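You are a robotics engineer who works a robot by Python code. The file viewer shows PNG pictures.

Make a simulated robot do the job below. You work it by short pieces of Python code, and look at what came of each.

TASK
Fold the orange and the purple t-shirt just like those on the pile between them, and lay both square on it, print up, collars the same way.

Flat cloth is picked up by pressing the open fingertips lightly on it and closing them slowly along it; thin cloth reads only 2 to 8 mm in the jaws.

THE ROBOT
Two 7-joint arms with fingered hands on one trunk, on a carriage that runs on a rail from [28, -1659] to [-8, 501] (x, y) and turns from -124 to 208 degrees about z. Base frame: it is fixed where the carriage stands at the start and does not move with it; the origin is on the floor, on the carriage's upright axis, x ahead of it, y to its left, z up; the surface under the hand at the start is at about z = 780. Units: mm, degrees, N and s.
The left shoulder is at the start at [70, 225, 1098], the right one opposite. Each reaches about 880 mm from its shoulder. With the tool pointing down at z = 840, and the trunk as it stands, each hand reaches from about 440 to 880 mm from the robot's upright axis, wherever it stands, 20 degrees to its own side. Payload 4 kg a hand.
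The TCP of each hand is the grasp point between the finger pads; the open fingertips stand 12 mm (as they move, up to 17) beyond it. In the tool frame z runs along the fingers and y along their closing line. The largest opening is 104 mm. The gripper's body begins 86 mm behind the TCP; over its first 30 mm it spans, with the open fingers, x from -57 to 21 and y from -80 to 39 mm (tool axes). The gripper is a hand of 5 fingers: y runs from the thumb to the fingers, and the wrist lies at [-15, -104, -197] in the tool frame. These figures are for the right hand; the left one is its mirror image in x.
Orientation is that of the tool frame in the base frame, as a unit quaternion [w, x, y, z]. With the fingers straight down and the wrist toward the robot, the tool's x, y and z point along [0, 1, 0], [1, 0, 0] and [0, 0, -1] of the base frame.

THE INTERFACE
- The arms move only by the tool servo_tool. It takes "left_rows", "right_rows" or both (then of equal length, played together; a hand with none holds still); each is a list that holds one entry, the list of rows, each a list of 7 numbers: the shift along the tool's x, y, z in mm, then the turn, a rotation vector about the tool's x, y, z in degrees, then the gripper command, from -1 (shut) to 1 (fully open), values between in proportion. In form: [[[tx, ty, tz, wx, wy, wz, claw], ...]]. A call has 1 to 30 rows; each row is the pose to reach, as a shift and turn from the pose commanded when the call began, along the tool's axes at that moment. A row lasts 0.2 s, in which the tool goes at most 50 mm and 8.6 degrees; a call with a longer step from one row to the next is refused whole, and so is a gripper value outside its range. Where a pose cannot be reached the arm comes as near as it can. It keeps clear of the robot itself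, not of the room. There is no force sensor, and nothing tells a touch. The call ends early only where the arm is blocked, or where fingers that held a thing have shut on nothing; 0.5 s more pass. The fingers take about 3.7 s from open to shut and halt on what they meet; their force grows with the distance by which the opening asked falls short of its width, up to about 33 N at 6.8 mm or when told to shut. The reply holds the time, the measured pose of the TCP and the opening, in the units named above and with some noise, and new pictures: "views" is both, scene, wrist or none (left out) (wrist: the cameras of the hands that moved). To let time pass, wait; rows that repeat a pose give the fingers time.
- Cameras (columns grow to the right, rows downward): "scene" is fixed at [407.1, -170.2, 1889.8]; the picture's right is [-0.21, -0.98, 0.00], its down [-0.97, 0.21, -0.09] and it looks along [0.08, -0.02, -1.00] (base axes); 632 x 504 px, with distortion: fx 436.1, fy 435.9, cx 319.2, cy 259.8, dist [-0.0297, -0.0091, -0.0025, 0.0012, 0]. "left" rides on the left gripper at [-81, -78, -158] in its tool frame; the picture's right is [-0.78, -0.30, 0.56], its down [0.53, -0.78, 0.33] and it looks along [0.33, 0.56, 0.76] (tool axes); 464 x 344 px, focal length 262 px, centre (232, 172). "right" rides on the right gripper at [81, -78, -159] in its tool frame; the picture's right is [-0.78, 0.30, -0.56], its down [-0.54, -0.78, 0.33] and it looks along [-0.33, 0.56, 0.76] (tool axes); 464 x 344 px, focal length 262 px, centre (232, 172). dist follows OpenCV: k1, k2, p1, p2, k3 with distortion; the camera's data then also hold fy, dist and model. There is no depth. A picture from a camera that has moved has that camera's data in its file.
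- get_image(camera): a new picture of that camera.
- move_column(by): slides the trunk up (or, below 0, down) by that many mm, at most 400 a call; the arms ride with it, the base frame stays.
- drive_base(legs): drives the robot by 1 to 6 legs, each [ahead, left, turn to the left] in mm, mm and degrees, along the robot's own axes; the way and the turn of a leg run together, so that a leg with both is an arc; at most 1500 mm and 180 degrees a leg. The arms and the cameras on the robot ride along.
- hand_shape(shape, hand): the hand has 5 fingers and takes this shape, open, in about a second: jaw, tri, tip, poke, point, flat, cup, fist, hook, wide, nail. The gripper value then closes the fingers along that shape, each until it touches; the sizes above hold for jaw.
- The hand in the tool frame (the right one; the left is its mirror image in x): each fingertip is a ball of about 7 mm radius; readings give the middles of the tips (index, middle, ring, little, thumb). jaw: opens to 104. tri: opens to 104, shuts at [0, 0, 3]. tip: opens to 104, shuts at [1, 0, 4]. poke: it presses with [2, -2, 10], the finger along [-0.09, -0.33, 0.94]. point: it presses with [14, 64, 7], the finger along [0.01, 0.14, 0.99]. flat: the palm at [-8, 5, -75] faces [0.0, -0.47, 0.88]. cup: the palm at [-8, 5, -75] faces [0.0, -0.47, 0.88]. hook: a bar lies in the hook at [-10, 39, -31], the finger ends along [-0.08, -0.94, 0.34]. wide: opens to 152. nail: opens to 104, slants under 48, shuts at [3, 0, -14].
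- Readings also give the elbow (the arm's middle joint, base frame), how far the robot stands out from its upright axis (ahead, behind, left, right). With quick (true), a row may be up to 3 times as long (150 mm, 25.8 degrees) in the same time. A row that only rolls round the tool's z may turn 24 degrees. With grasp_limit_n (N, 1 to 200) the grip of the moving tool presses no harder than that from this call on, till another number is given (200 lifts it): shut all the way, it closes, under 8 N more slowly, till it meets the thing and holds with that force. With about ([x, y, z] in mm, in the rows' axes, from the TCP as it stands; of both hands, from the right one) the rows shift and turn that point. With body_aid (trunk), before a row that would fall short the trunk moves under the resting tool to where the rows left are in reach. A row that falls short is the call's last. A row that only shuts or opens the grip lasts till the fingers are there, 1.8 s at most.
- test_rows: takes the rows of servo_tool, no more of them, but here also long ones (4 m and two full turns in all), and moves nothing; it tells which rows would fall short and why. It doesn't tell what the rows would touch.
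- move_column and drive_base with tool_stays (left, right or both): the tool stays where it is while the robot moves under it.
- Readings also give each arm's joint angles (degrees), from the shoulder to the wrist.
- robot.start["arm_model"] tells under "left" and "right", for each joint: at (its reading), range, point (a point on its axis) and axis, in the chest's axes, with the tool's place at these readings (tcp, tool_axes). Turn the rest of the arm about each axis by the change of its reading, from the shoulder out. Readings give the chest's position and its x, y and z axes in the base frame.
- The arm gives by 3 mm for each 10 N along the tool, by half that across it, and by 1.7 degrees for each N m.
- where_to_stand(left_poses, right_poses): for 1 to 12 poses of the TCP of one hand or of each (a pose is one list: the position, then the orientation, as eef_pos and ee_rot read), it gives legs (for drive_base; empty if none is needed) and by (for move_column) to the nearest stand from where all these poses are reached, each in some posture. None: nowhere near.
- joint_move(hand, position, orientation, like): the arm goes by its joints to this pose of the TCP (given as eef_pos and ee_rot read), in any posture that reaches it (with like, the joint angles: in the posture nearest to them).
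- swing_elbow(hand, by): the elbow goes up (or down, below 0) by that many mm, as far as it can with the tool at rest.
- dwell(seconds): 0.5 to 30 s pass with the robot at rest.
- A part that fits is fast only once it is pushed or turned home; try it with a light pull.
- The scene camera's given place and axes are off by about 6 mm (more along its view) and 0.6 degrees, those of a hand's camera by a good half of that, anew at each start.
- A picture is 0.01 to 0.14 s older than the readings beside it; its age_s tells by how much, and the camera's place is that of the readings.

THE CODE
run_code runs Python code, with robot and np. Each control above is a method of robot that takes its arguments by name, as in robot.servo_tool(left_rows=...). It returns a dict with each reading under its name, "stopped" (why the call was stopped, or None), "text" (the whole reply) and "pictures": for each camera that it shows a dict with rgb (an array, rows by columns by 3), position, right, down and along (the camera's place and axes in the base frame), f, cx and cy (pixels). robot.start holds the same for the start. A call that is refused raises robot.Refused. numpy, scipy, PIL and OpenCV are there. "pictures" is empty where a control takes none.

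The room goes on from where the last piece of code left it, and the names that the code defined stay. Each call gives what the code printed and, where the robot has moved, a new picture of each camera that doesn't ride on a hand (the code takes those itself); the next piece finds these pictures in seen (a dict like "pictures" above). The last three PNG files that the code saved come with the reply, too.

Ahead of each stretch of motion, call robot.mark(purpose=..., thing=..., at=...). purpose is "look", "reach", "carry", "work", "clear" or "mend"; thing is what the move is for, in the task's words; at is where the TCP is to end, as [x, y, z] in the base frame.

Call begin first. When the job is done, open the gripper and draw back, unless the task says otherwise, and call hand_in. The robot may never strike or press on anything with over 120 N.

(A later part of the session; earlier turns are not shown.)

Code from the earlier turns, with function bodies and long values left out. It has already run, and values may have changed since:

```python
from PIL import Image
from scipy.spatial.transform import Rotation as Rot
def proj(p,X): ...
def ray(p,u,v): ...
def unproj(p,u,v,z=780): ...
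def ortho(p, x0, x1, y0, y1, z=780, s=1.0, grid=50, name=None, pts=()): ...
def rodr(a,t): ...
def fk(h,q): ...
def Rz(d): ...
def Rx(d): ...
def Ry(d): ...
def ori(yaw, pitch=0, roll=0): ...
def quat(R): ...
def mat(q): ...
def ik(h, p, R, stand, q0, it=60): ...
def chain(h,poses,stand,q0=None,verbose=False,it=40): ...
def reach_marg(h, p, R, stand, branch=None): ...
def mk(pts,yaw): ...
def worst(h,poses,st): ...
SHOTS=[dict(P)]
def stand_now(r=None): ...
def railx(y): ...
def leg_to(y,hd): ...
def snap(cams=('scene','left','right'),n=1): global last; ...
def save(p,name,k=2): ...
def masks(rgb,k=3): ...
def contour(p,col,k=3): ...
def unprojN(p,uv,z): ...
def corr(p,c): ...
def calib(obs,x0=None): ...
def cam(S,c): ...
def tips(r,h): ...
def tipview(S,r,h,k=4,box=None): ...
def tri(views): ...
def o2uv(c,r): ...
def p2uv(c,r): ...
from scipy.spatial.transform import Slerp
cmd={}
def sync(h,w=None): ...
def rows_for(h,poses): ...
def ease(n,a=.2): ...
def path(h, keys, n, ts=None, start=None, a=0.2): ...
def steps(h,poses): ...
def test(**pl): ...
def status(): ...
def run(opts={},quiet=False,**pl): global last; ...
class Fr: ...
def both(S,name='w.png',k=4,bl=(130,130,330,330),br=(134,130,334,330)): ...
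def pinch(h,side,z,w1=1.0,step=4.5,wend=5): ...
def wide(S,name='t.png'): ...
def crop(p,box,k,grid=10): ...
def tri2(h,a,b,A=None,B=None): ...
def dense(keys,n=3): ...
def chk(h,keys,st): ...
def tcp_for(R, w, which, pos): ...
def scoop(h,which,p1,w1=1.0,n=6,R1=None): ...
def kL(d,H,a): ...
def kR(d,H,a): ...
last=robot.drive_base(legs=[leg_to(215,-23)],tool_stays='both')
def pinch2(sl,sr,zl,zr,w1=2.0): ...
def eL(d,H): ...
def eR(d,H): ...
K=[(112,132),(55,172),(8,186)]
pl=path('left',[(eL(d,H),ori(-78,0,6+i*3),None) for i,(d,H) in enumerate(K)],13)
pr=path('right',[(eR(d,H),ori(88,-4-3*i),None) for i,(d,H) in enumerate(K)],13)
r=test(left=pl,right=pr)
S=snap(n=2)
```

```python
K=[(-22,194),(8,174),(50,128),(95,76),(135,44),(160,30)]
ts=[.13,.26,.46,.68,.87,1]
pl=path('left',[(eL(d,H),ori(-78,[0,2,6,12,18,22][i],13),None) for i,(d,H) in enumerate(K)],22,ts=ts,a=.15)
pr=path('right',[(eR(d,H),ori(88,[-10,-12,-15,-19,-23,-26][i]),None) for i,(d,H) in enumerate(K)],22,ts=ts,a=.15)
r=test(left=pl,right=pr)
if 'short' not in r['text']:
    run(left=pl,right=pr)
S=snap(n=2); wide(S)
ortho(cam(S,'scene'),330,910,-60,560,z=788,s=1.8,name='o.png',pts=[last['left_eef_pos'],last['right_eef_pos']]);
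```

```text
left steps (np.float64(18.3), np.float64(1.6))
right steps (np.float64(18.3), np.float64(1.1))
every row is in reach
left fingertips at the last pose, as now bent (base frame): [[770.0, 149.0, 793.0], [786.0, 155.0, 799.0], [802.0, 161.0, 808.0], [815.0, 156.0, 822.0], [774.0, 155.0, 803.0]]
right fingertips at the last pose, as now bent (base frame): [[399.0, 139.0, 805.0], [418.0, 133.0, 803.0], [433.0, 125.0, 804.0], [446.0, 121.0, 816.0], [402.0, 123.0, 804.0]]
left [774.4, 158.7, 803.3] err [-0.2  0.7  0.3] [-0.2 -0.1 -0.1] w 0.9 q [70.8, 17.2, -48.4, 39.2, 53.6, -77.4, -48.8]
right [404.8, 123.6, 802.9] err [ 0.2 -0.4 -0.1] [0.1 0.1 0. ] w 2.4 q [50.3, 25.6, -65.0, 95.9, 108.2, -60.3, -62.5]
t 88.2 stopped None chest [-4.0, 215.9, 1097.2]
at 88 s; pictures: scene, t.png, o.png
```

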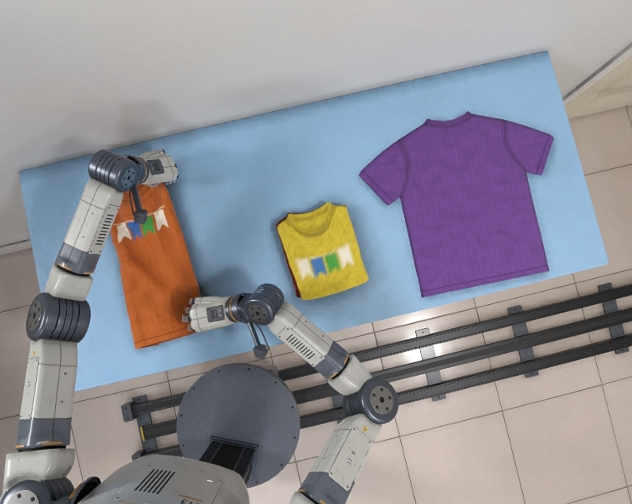

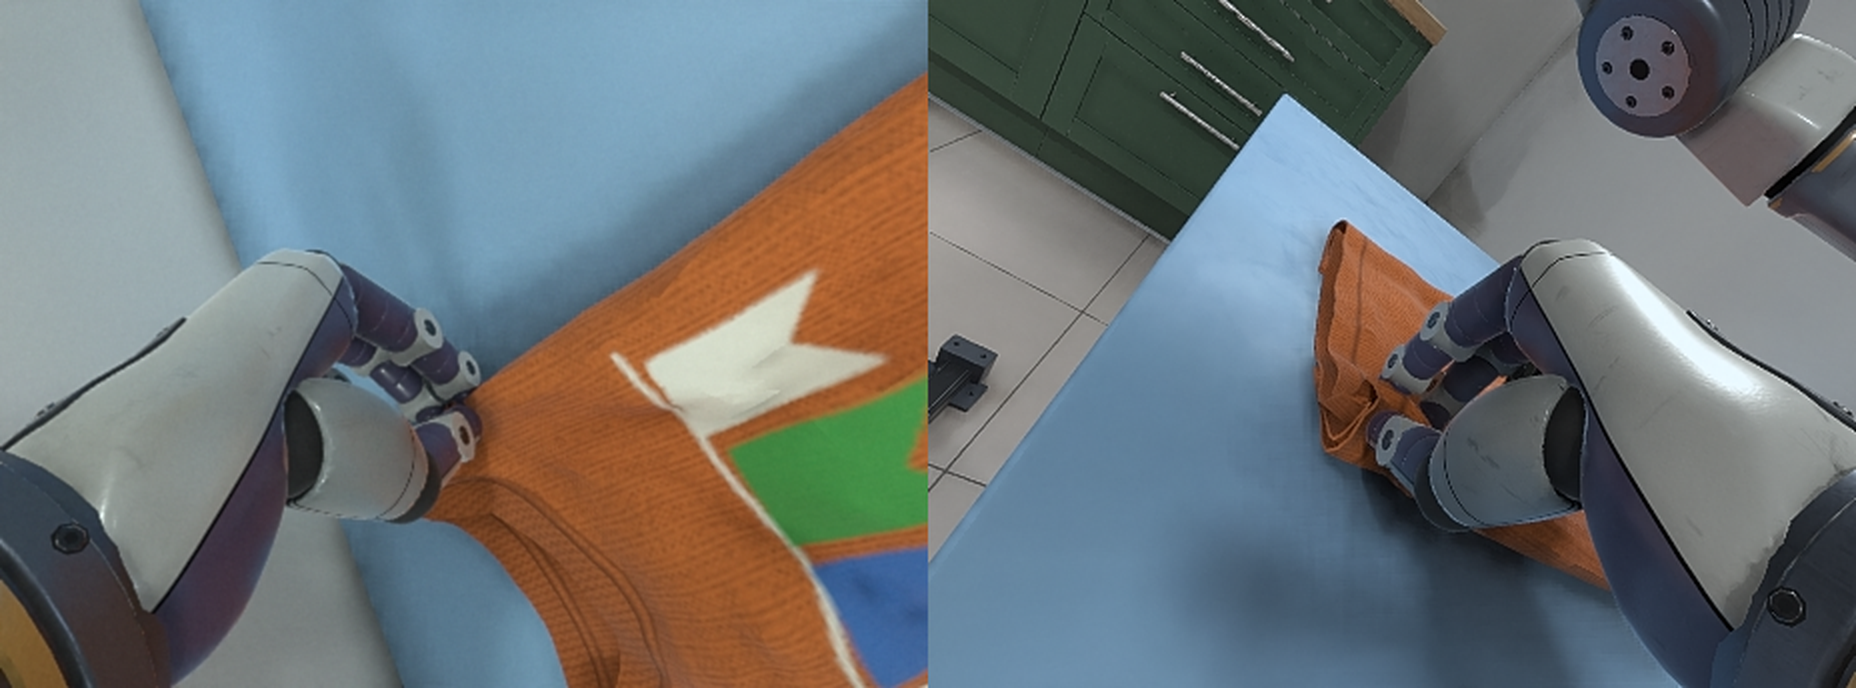

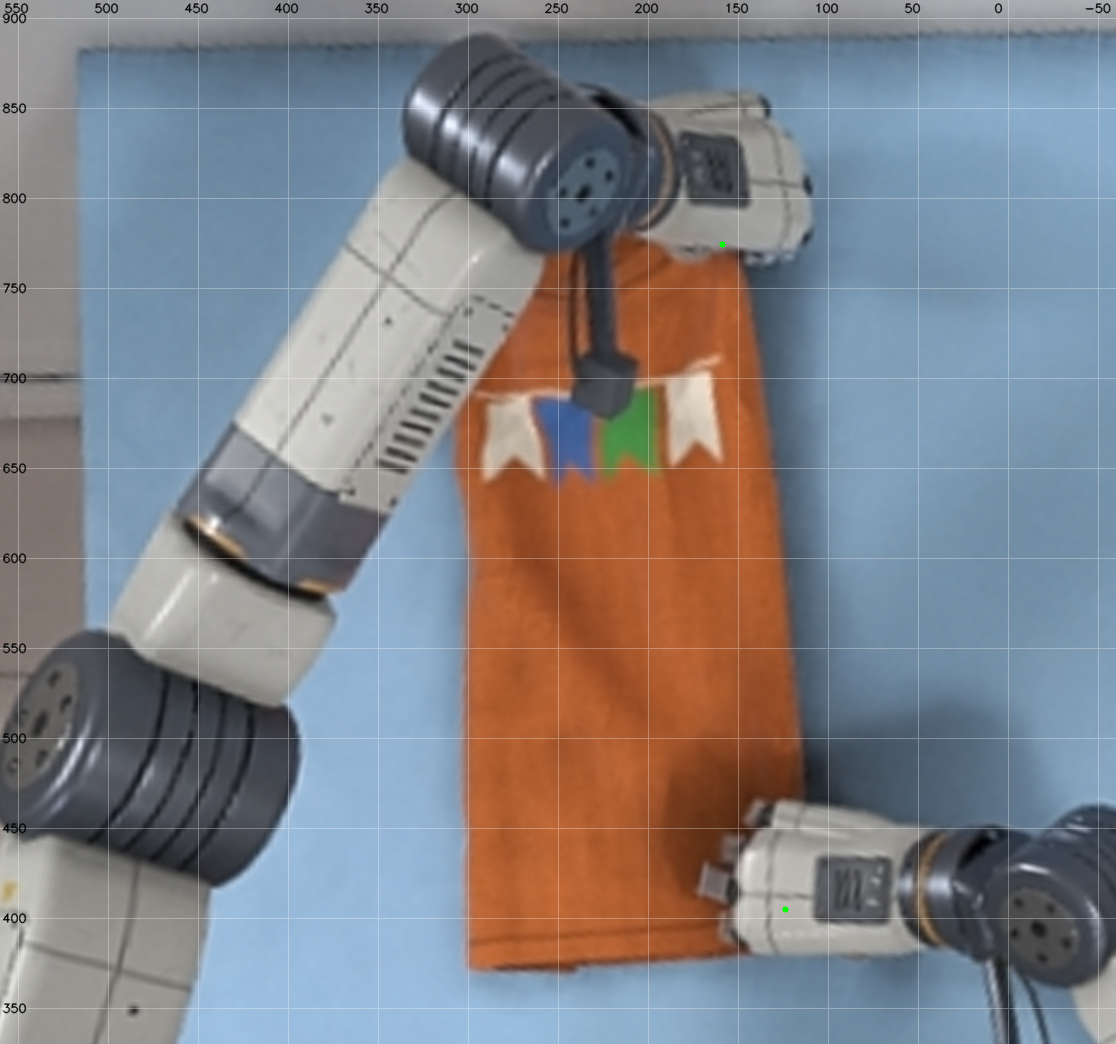

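```python
for i,s in enumerate(SHOTS):
    for h in ['left','right']:
        if h in s:
            uv,z=proj(cam(s,h),np.array([[600,-110,800.],[410,-125,800],[620,-290,810]]))
            if (z>0).all() and ((uv[:,0]>0)&(uv[:,0]<464)&(uv[:,1]>0)&(uv[:,1]<344)).any(): print(i,h,np.round(uv).tolist(),np.round(s[h]['position']))
```

```text
0 right [[110.0, 218.0], [17.0, 397.0], [223.0, 259.0]] [ 507.  -86. 1183.]
1 right [[192.0, 191.0], [187.0, 322.0], [276.0, 201.0]] [ 452.   54. 1183.]
12 left [[319.0, 50.0], [431.0, -36.0], [297.0, 43.0]] [638. 404. 899.]
13 left [[318.0, 48.0], [434.0, -42.0], [295.0, 41.0]] [638. 390. 893.]
14 left [[323.0, 59.0], [437.0, -27.0], [300.0, 49.0]] [637. 396. 915.]
18 left [[323.0, 2.0], [449.0, -132.0], [284.0, -30.0]] [ 604.  340. 1069.]
19 left [[395.0, 6.0], [531.0, -144.0], [346.0, -30.0]] [ 581.  343. 1198.]
at 88 s; pictures: none, as the robot has not moved
```

```python
Image.fromarray(np.vstack([crop(SHOTS[i]['left'],(285,0,425,75),10) for i in (12,14)])).save('a.png')
Image.fromarray(crop(SHOTS[0]['right'],(50,200,230,344),7)).save('b.png')
```

```text
at 88 s; pictures: a.png, b.png
```

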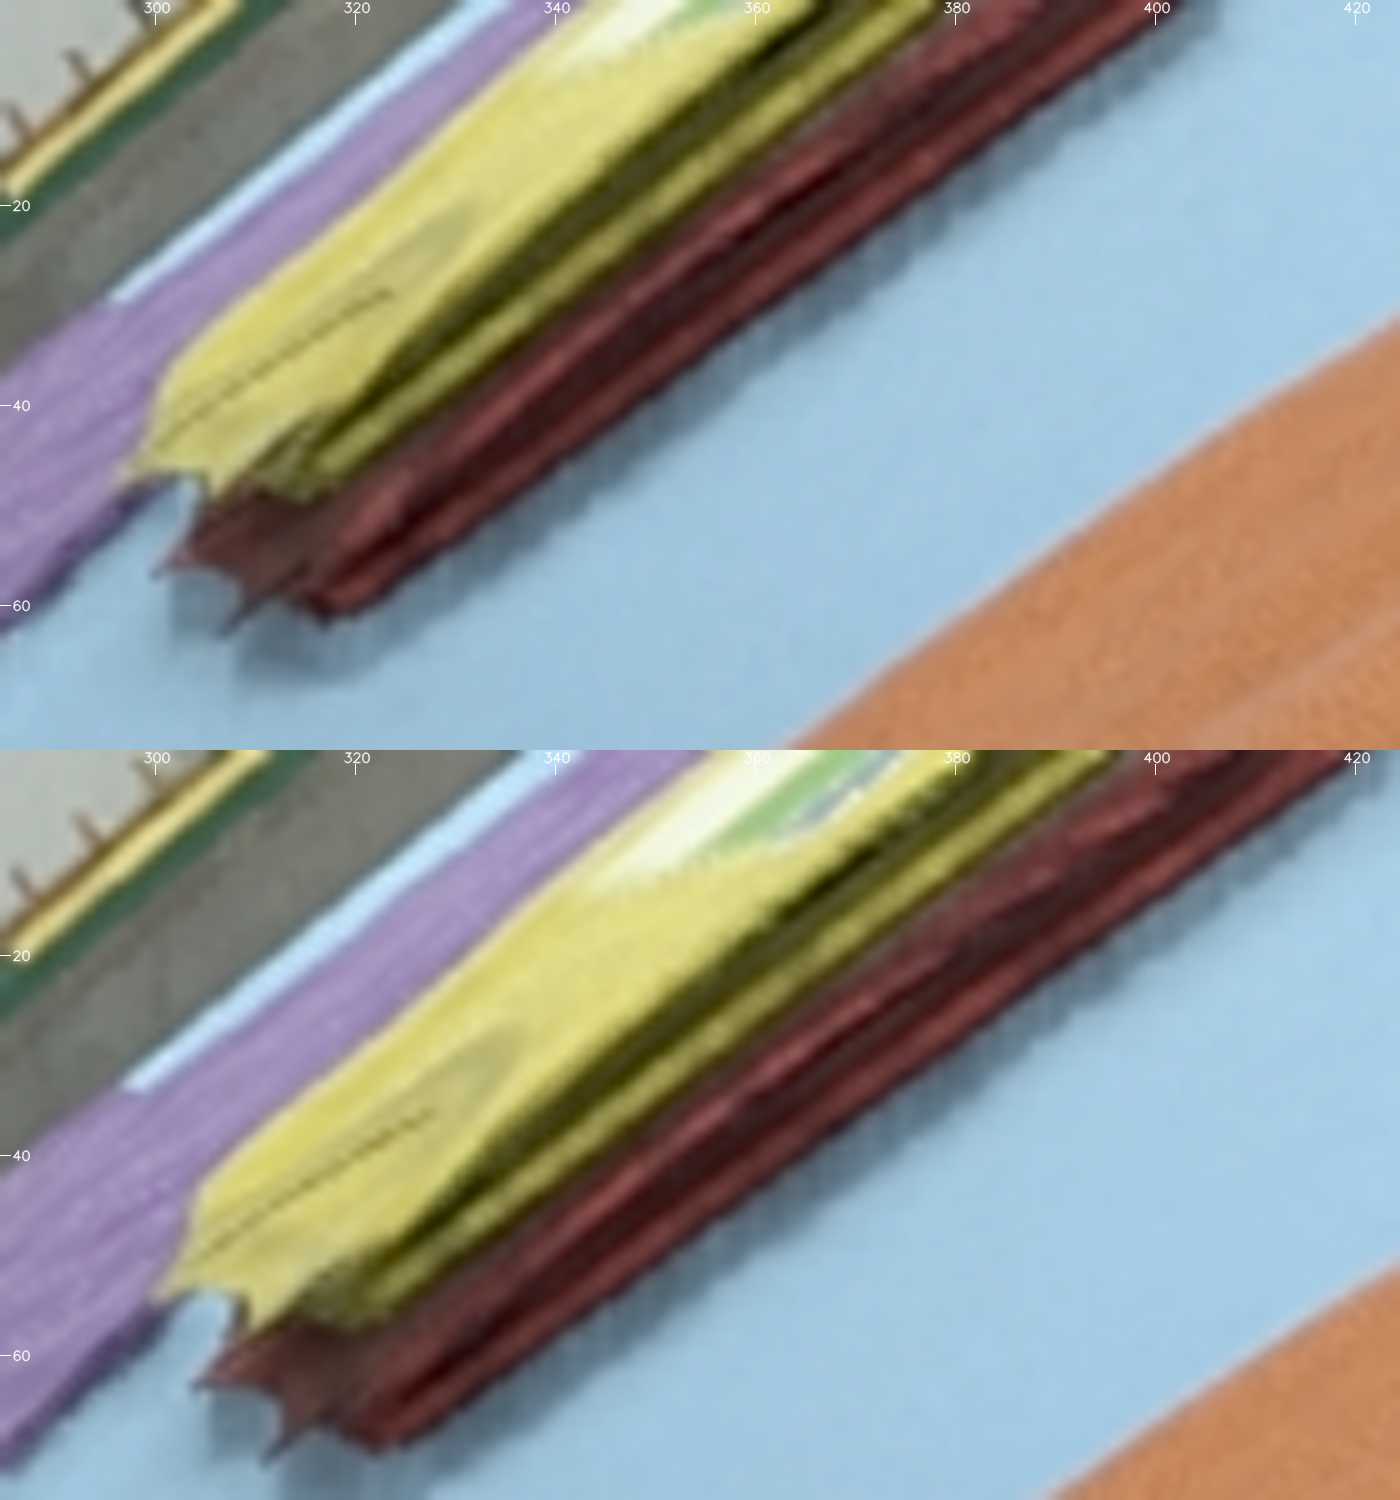

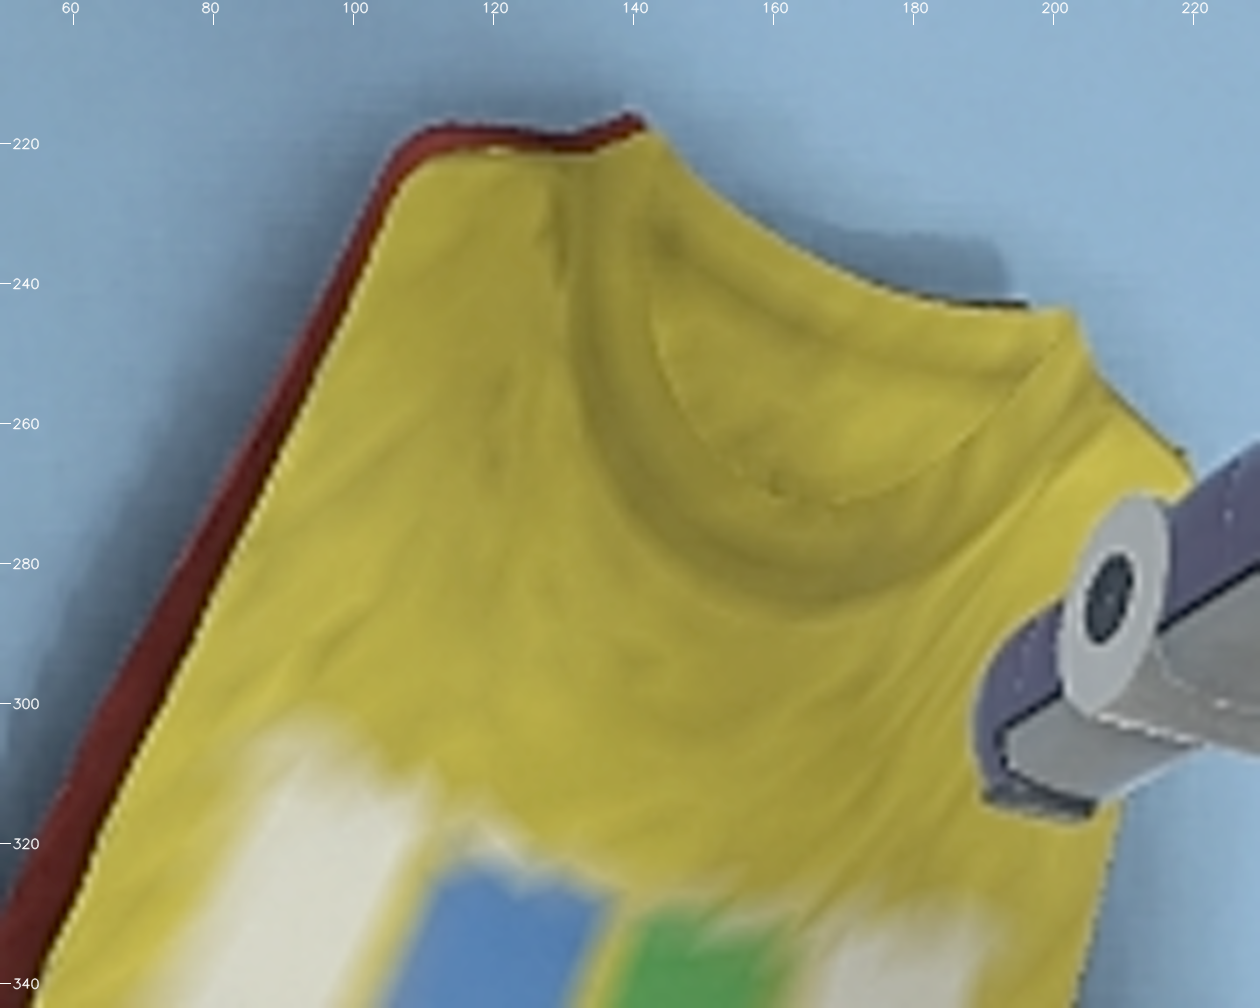

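```python
def kk(h,c,half,yaw,pitch,roll,ang):
    s=1 if h=='left' else -1
    return (np.array(c,float)+Rz(ang)@np.array([0,s*half,0]),(ang-s*yaw,pitch,-s*roll))
print(np.round(ori(*kk('left',[0,0,0],0,25,0,6,0)[1])[:,2],2),'left z axis should point inward (-y)')
def pickK(h): return [kk(h,[598,212,795],67,25,-2,4,4),kk(h,[690,218,920],69,25,-2,6,4),kk(h,[660,216,1060],69,22,-2,8,4)]
def placeK(h): return [kk(h,[660,-190,1060],69,22,-2,8,5),kk(h,[540,-200,930],69,22,-15,8,5),kk(h,[412,-213,838],69,22,-28,8,5)]
for hd in [-23,-10,3]:
  for z in [1098,1200,1280]:
    print(hd,z,'pick',[(y,chk('left',pickK('left'),(0,y,hd,z)),chk('right',pickK('right'),(0,y,hd,z))) for y in [215,300,380]],'place',[(y,chk('left',placeK('left'),(0,y,hd,z)),chk('right',placeK('right'),(0,y,hd,z))) for y in [-205,-120,-40]])
pL=cmd['left'][0]; pR=cmd['right'][0]
pl=path('left',[(pL+[0,0,-1],None,None),(pL+[0,-5,1],None,18),(pL+[0,-10,35],None,30)],10,ts=[.2,.6,1],a=.1)
pr=path('right',[(pR+[0,5,-3],None,None),(pR+[0,1,-1],None,18),(pR+[0,-6,35],None,30)],10,ts=[.2,.6,1],a=.1)
robot.mark(purpose='clear',thing='orange t-shirt, second side fold',at=pl[-1][0].tolist())
run(left=pl,right=pr)
S=snap(n=2); wide(S)
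ortho(cam(S,'scene'),330,910,-60,560,z=788,s=1.8,name='o.png',pts=[last['left_eef_pos'],last['right_eef_pos']]);
```

```text
[-0.04 -0.09 -0.99] left z axis should point inward (-y)
-23 1098 pick [(215, 24, 7), (300, 24, 15), (380, 24, 19)] place [(-205, -215, 9), (-120, -119, 16), (-40, -11, 21)]
-23 1200 pick [(215, 29, 5), (300, 26, 13), (380, 24, 17)] place [(-205, -31, 12), (-120, 4, 19), (-40, 12, 24)]
-23 1280 pick [(215, 34, -48), (300, 31, 6), (380, 29, -3)] place [(-205, 11, 12), (-120, 15, 19), (-40, 22, 24)]
-10 1098 pick [(215, 26, 28), (300, 27, 32), (380, 27, 31)] place [(-205, -128, 7), (-120, -38, 7), (-40, 9, 12)]
-10 1200 pick [(215, 29, 27), (300, 28, 34), (380, 29, 36)] place [(-205, 6, 19), (-120, 11, 20), (-40, 20, 24)]
-10 1280 pick [(215, 34, 25), (300, 33, 32), (380, 34, 37)] place [(-205, 18, 29), (-120, 23, 32), (-40, 31, 36)]
3 1098 pick [(215, 30, 29), (300, 30, 29), (380, 20, 28)] place [(-205, -33, -45), (-120, 7, -31), (-40, 17, 6)]
3 1200 pick [(215, 33, 33), (300, 29, 33), (380, 20, 33)] place [(-205, 13, 12), (-120, 19, 13), (-40, 24, 18)]
3 1280 pick [(215, 36, 39), (300, 28, 39), (380, 18, 40)] place [(-205, 25, 24), (-120, 30, 25), (-40, 24, 29)]
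left [774.5, 148.9, 838.2] err [-0.1  0.9  0.2] [-0.3 -0.2  0. ] w 31.2 q [73.9, 16.2, -48.0, 39.1, 53.5, -80.5, -47.9]
right [404.3, 118.3, 838.5] err [-0.3  0.3  0.5] [ 0. -0. -0.] w 29.7 q [53.7, 26.9, -64.3, 98.6, 109.9, -61.2, -58.7]
t 91.2 stopped None chest [-4.0, 216.0, 1097.7]
at 91 s; pictures: scene, t.png, o.png
```

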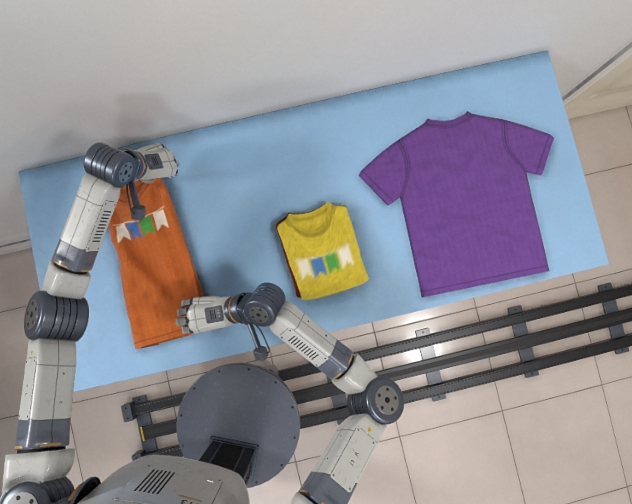

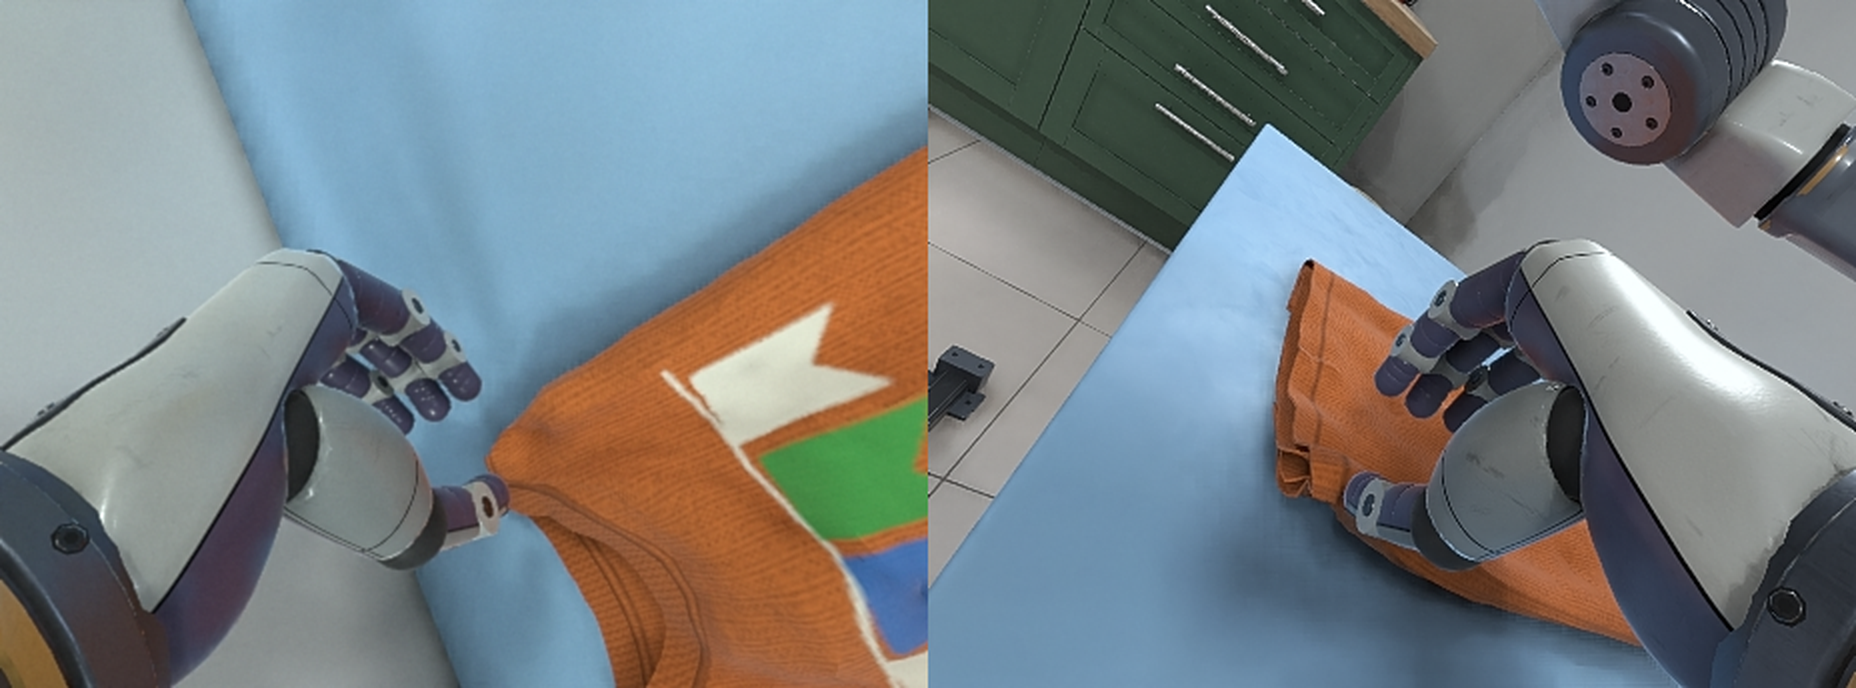

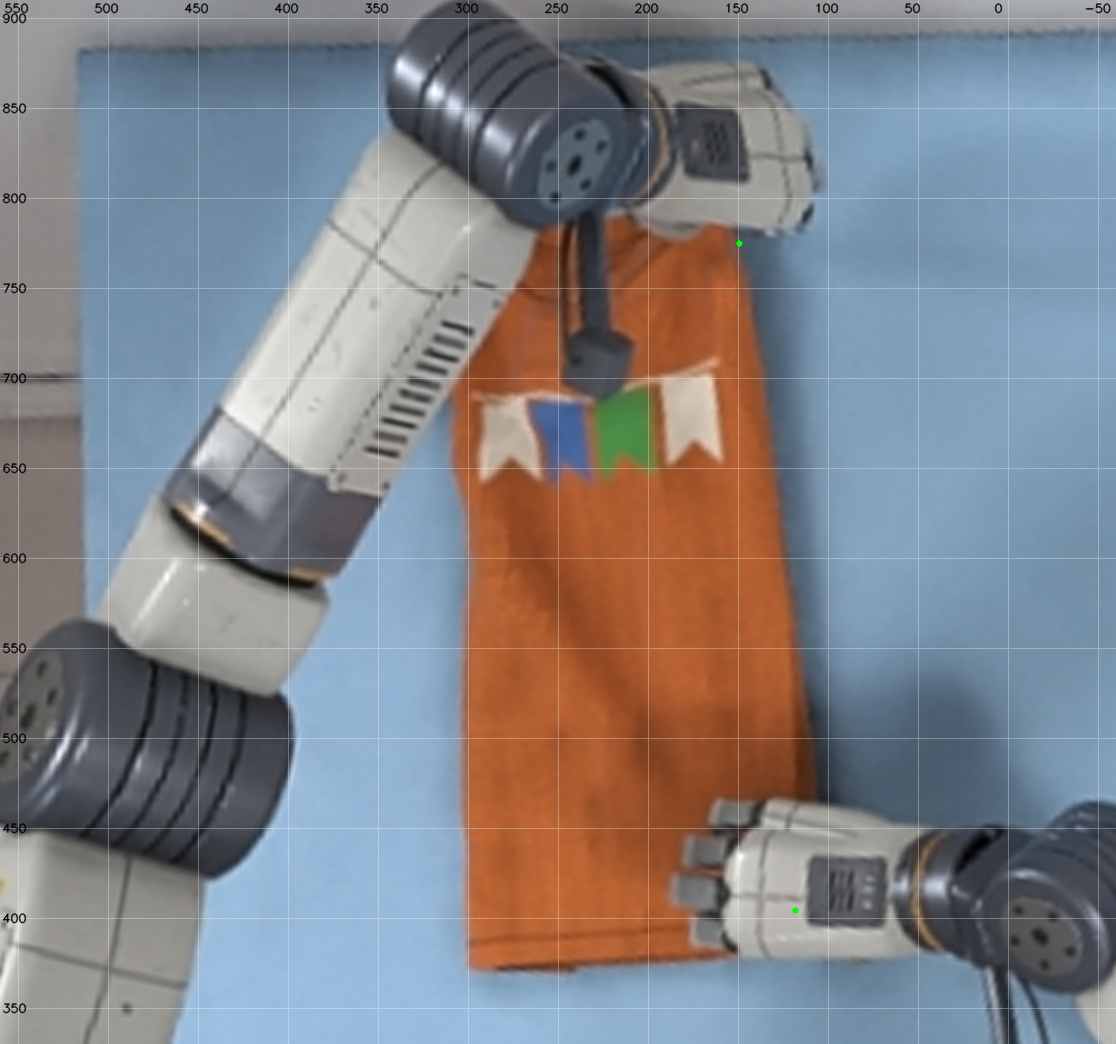

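```python
SR=S
robot.mark(purpose='reach',thing='orange t-shirt, middle of the strip',at=[766,353,838])
last=robot.drive_base(legs=[[0,0,15.]]); sync('left'); sync('right'); status()
S=snap(n=3); wide(S)
ortho(cam(S,'scene'),330,910,-60,560,z=792,s=1.8,name='o.png',pts=[last['left_eef_pos'],last['right_eef_pos']]);
ortho(cam(SR,'right'),330,600,50,350,z=790,s=3,name='o2.png');
```

```text
left [765.8, 350.7, 838.3] err [0. 0. 0.] [0. 0. 0.] w 31.5 q [74.3, 15.8, -48.2, 38.0, 53.3, -80.7, -48.2]
right [415.9, 225.5, 838.3] err [0. 0. 0.] [0. 0. 0.] w 29.7 q [53.6, 26.9, -64.2, 98.6, 109.9, -61.2, -58.8]
t 92.9 stopped None chest [-4.0, 216.4, 1097.7]
at 93 s; pictures: scene, t.png, o.png, o2.png
```

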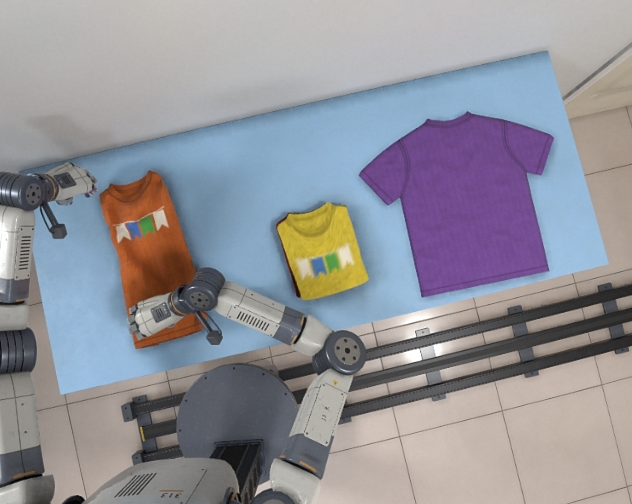

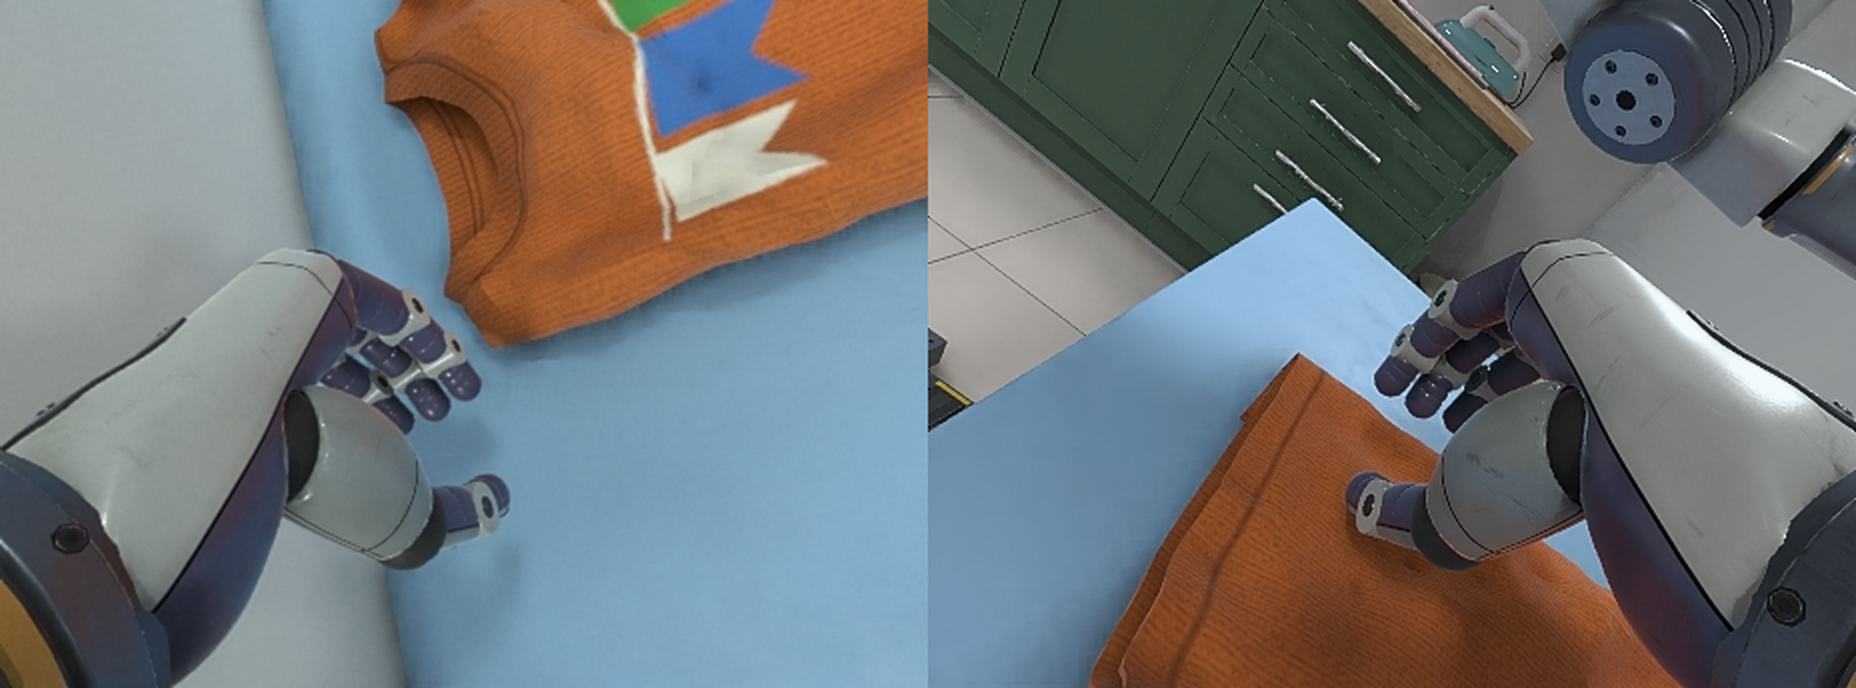

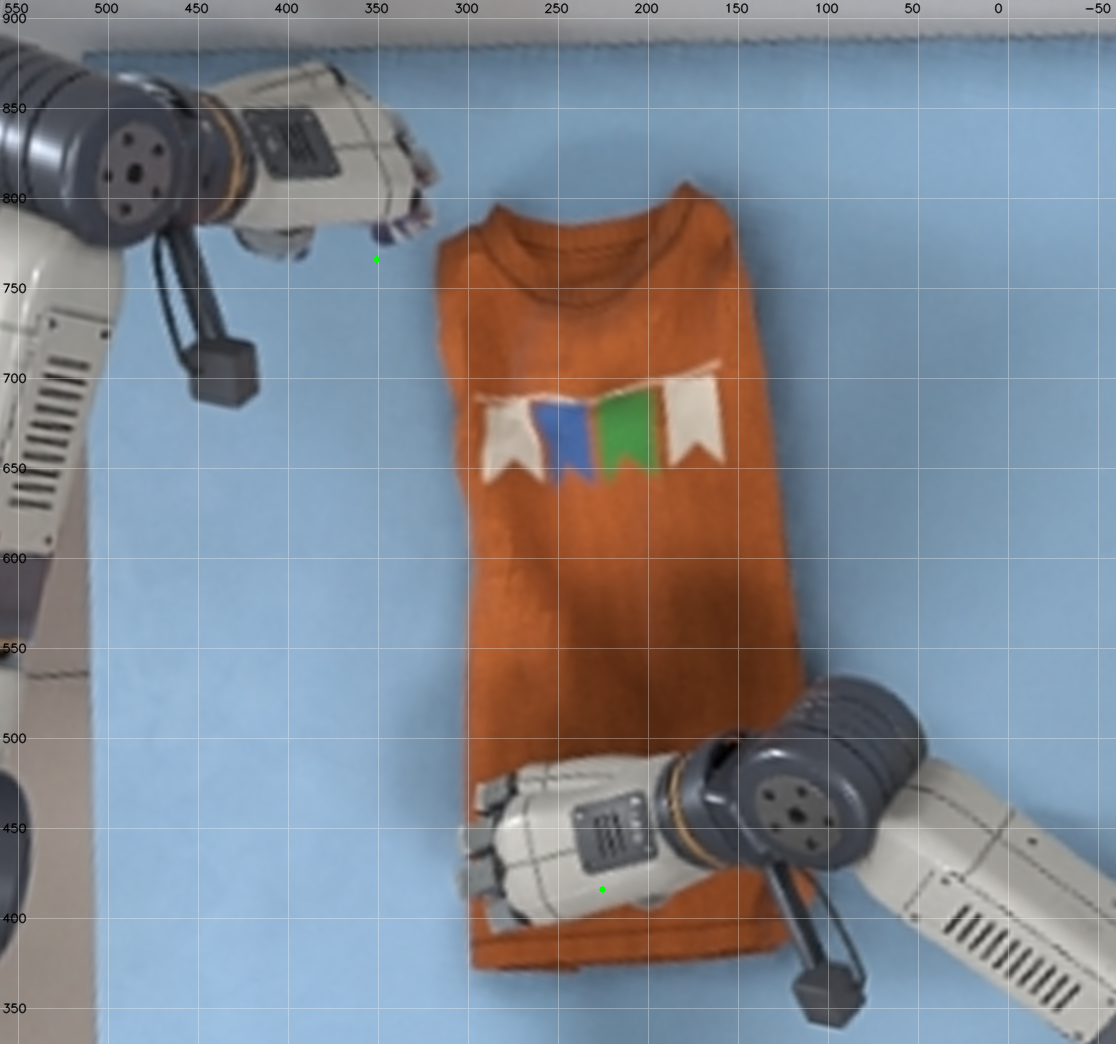

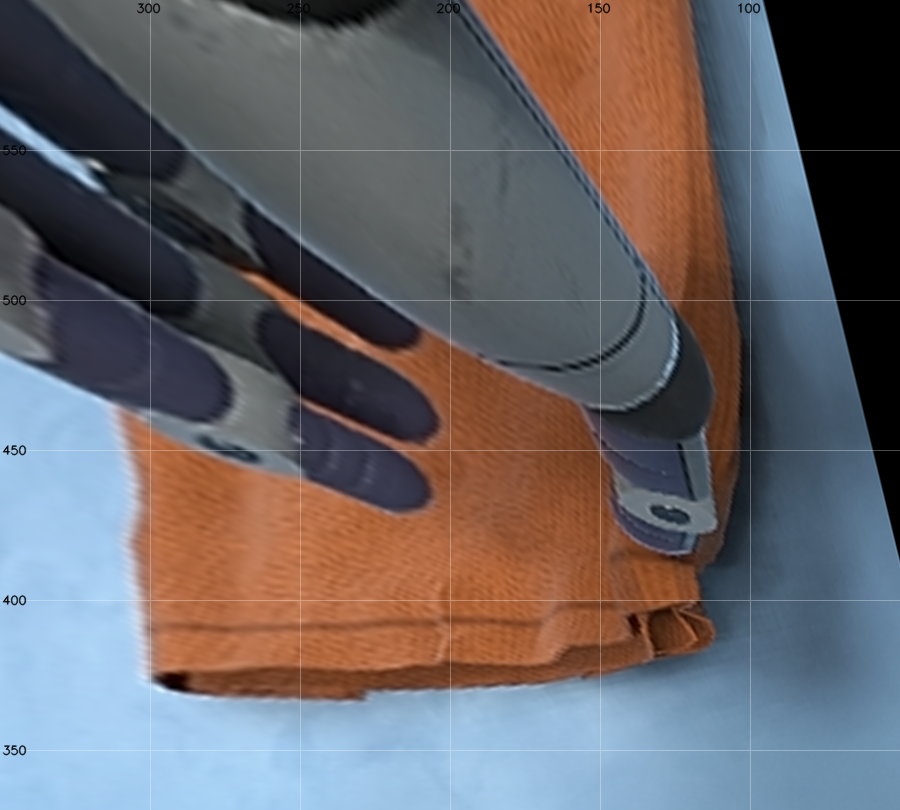

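```python
def pose(h,c,half,yaw,pitch,roll,ang):
    p,a=kk(h,c,half,yaw,pitch,roll,ang); return p,ori(*a)
C=np.array([589,210.5,792.5])
pp={}
for h in ['left','right']:
    p1,R1=pose(h,C+[0,0,45],72,27,-3,4,4.5); p2,R2=pose(h,C,65,26,-3,4,4.5)
    mid=(cmd[h][0]+p1)/2+np.array([0,12 if h=='left' else -25,22])
    Rm=Slerp([0,1],Rot.from_matrix([cmd[h][1],R1]))(.5).as_matrix()
    pp[h]=path(h,[(mid,Rm,40),(p1,R1,47),(p2,R2,47)],20,ts=[.36,.74,1])
r=test(**pp)
```

```text
left steps (np.float64(20.5), np.float64(4.3))
right steps (np.float64(19.9), np.float64(6.0))
every row is in reach
left fingertips at the last pose, as now bent (base frame): [[602.0, 261.0, 790.0], [608.0, 277.0, 789.0], [615.0, 292.0, 791.0], [623.0, 307.0, 803.0], [562.0, 283.0, 788.0]]
right fingertips at the last pose, as now bent (base frame): [[610.0, 162.0, 790.0], [619.0, 147.0, 789.0], [627.0, 132.0, 792.0], [637.0, 120.0, 803.0], [574.0, 134.0, 788.0]]
at 93 s; pictures: scene
```

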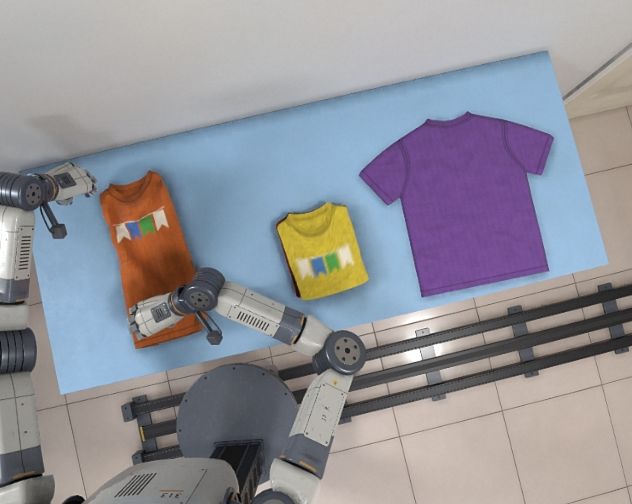

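```python
robot.mark(purpose='reach',thing='orange t-shirt, middle of the strip',at=pp['left'][-1][0].tolist())
run(**pp)
S0=snap(('left','right'),n=2); both(S0,'a.png')
if not last['stopped']:
    robot.mark(purpose='work',thing='orange t-shirt, pinch the middle fold',at=pp['left'][-1][0].tolist())
    run(**pinch2(0,0,792,792,w1=3))
    print(last['left_fingertips'],last['right_fingertips'])
S=snap(n=2); both(S); wide(S)
```

```text
left [583.3, 275.0, 794.7] err [-0.6 -0.3  2.2] [-0.1 -0.2  0.2] w 46.9 q [34.4, 32.7, -36.6, 109.3, 31.6, -77.5, 31.7]
right [593.9, 145.2, 796.0] err [-0.2 -0.5  3.5] [0.  0.1 0.1] w 46.4 q [66.1, 24.8, -75.7, 89.4, 54.9, -55.2, 27.5]
t 97.2 stopped None chest [-5.1, 215.9, 1098.1]
left [583.3, 274.6, 793.7] err [-0.6 -0.7  1.7] [-0.1 -0.2  0.2] w 8.1 q [34.3, 32.6, -36.6, 109.2, 31.5, -77.4, 31.8]
right [593.3, 145.9, 794.4] err [-0.8  0.2  2.4] [0.1 0.  0.3] w 10.8 q [65.9, 24.9, -75.7, 89.5, 54.6, -55.0, 27.6]
t 102.4 stopped None chest [-5.0, 216.0, 1097.9]
[[-6.1, 16.0, 4.3], [10.8, 8.8, 2.1], [26.9, 9.4, 0.0], [43.5, 11.4, -11.8], [-1.5, 2.6, -1.2]] [[7.8, 14.5, 3.8], [-10.5, 16.3, 3.6], [-28.4, 10.7, -0.4], [-43.4, 12.5, -12.3], [0.3, 0.8, -2.5]]
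at 104 s; pictures: scene, a.png, w.png, t.png
```

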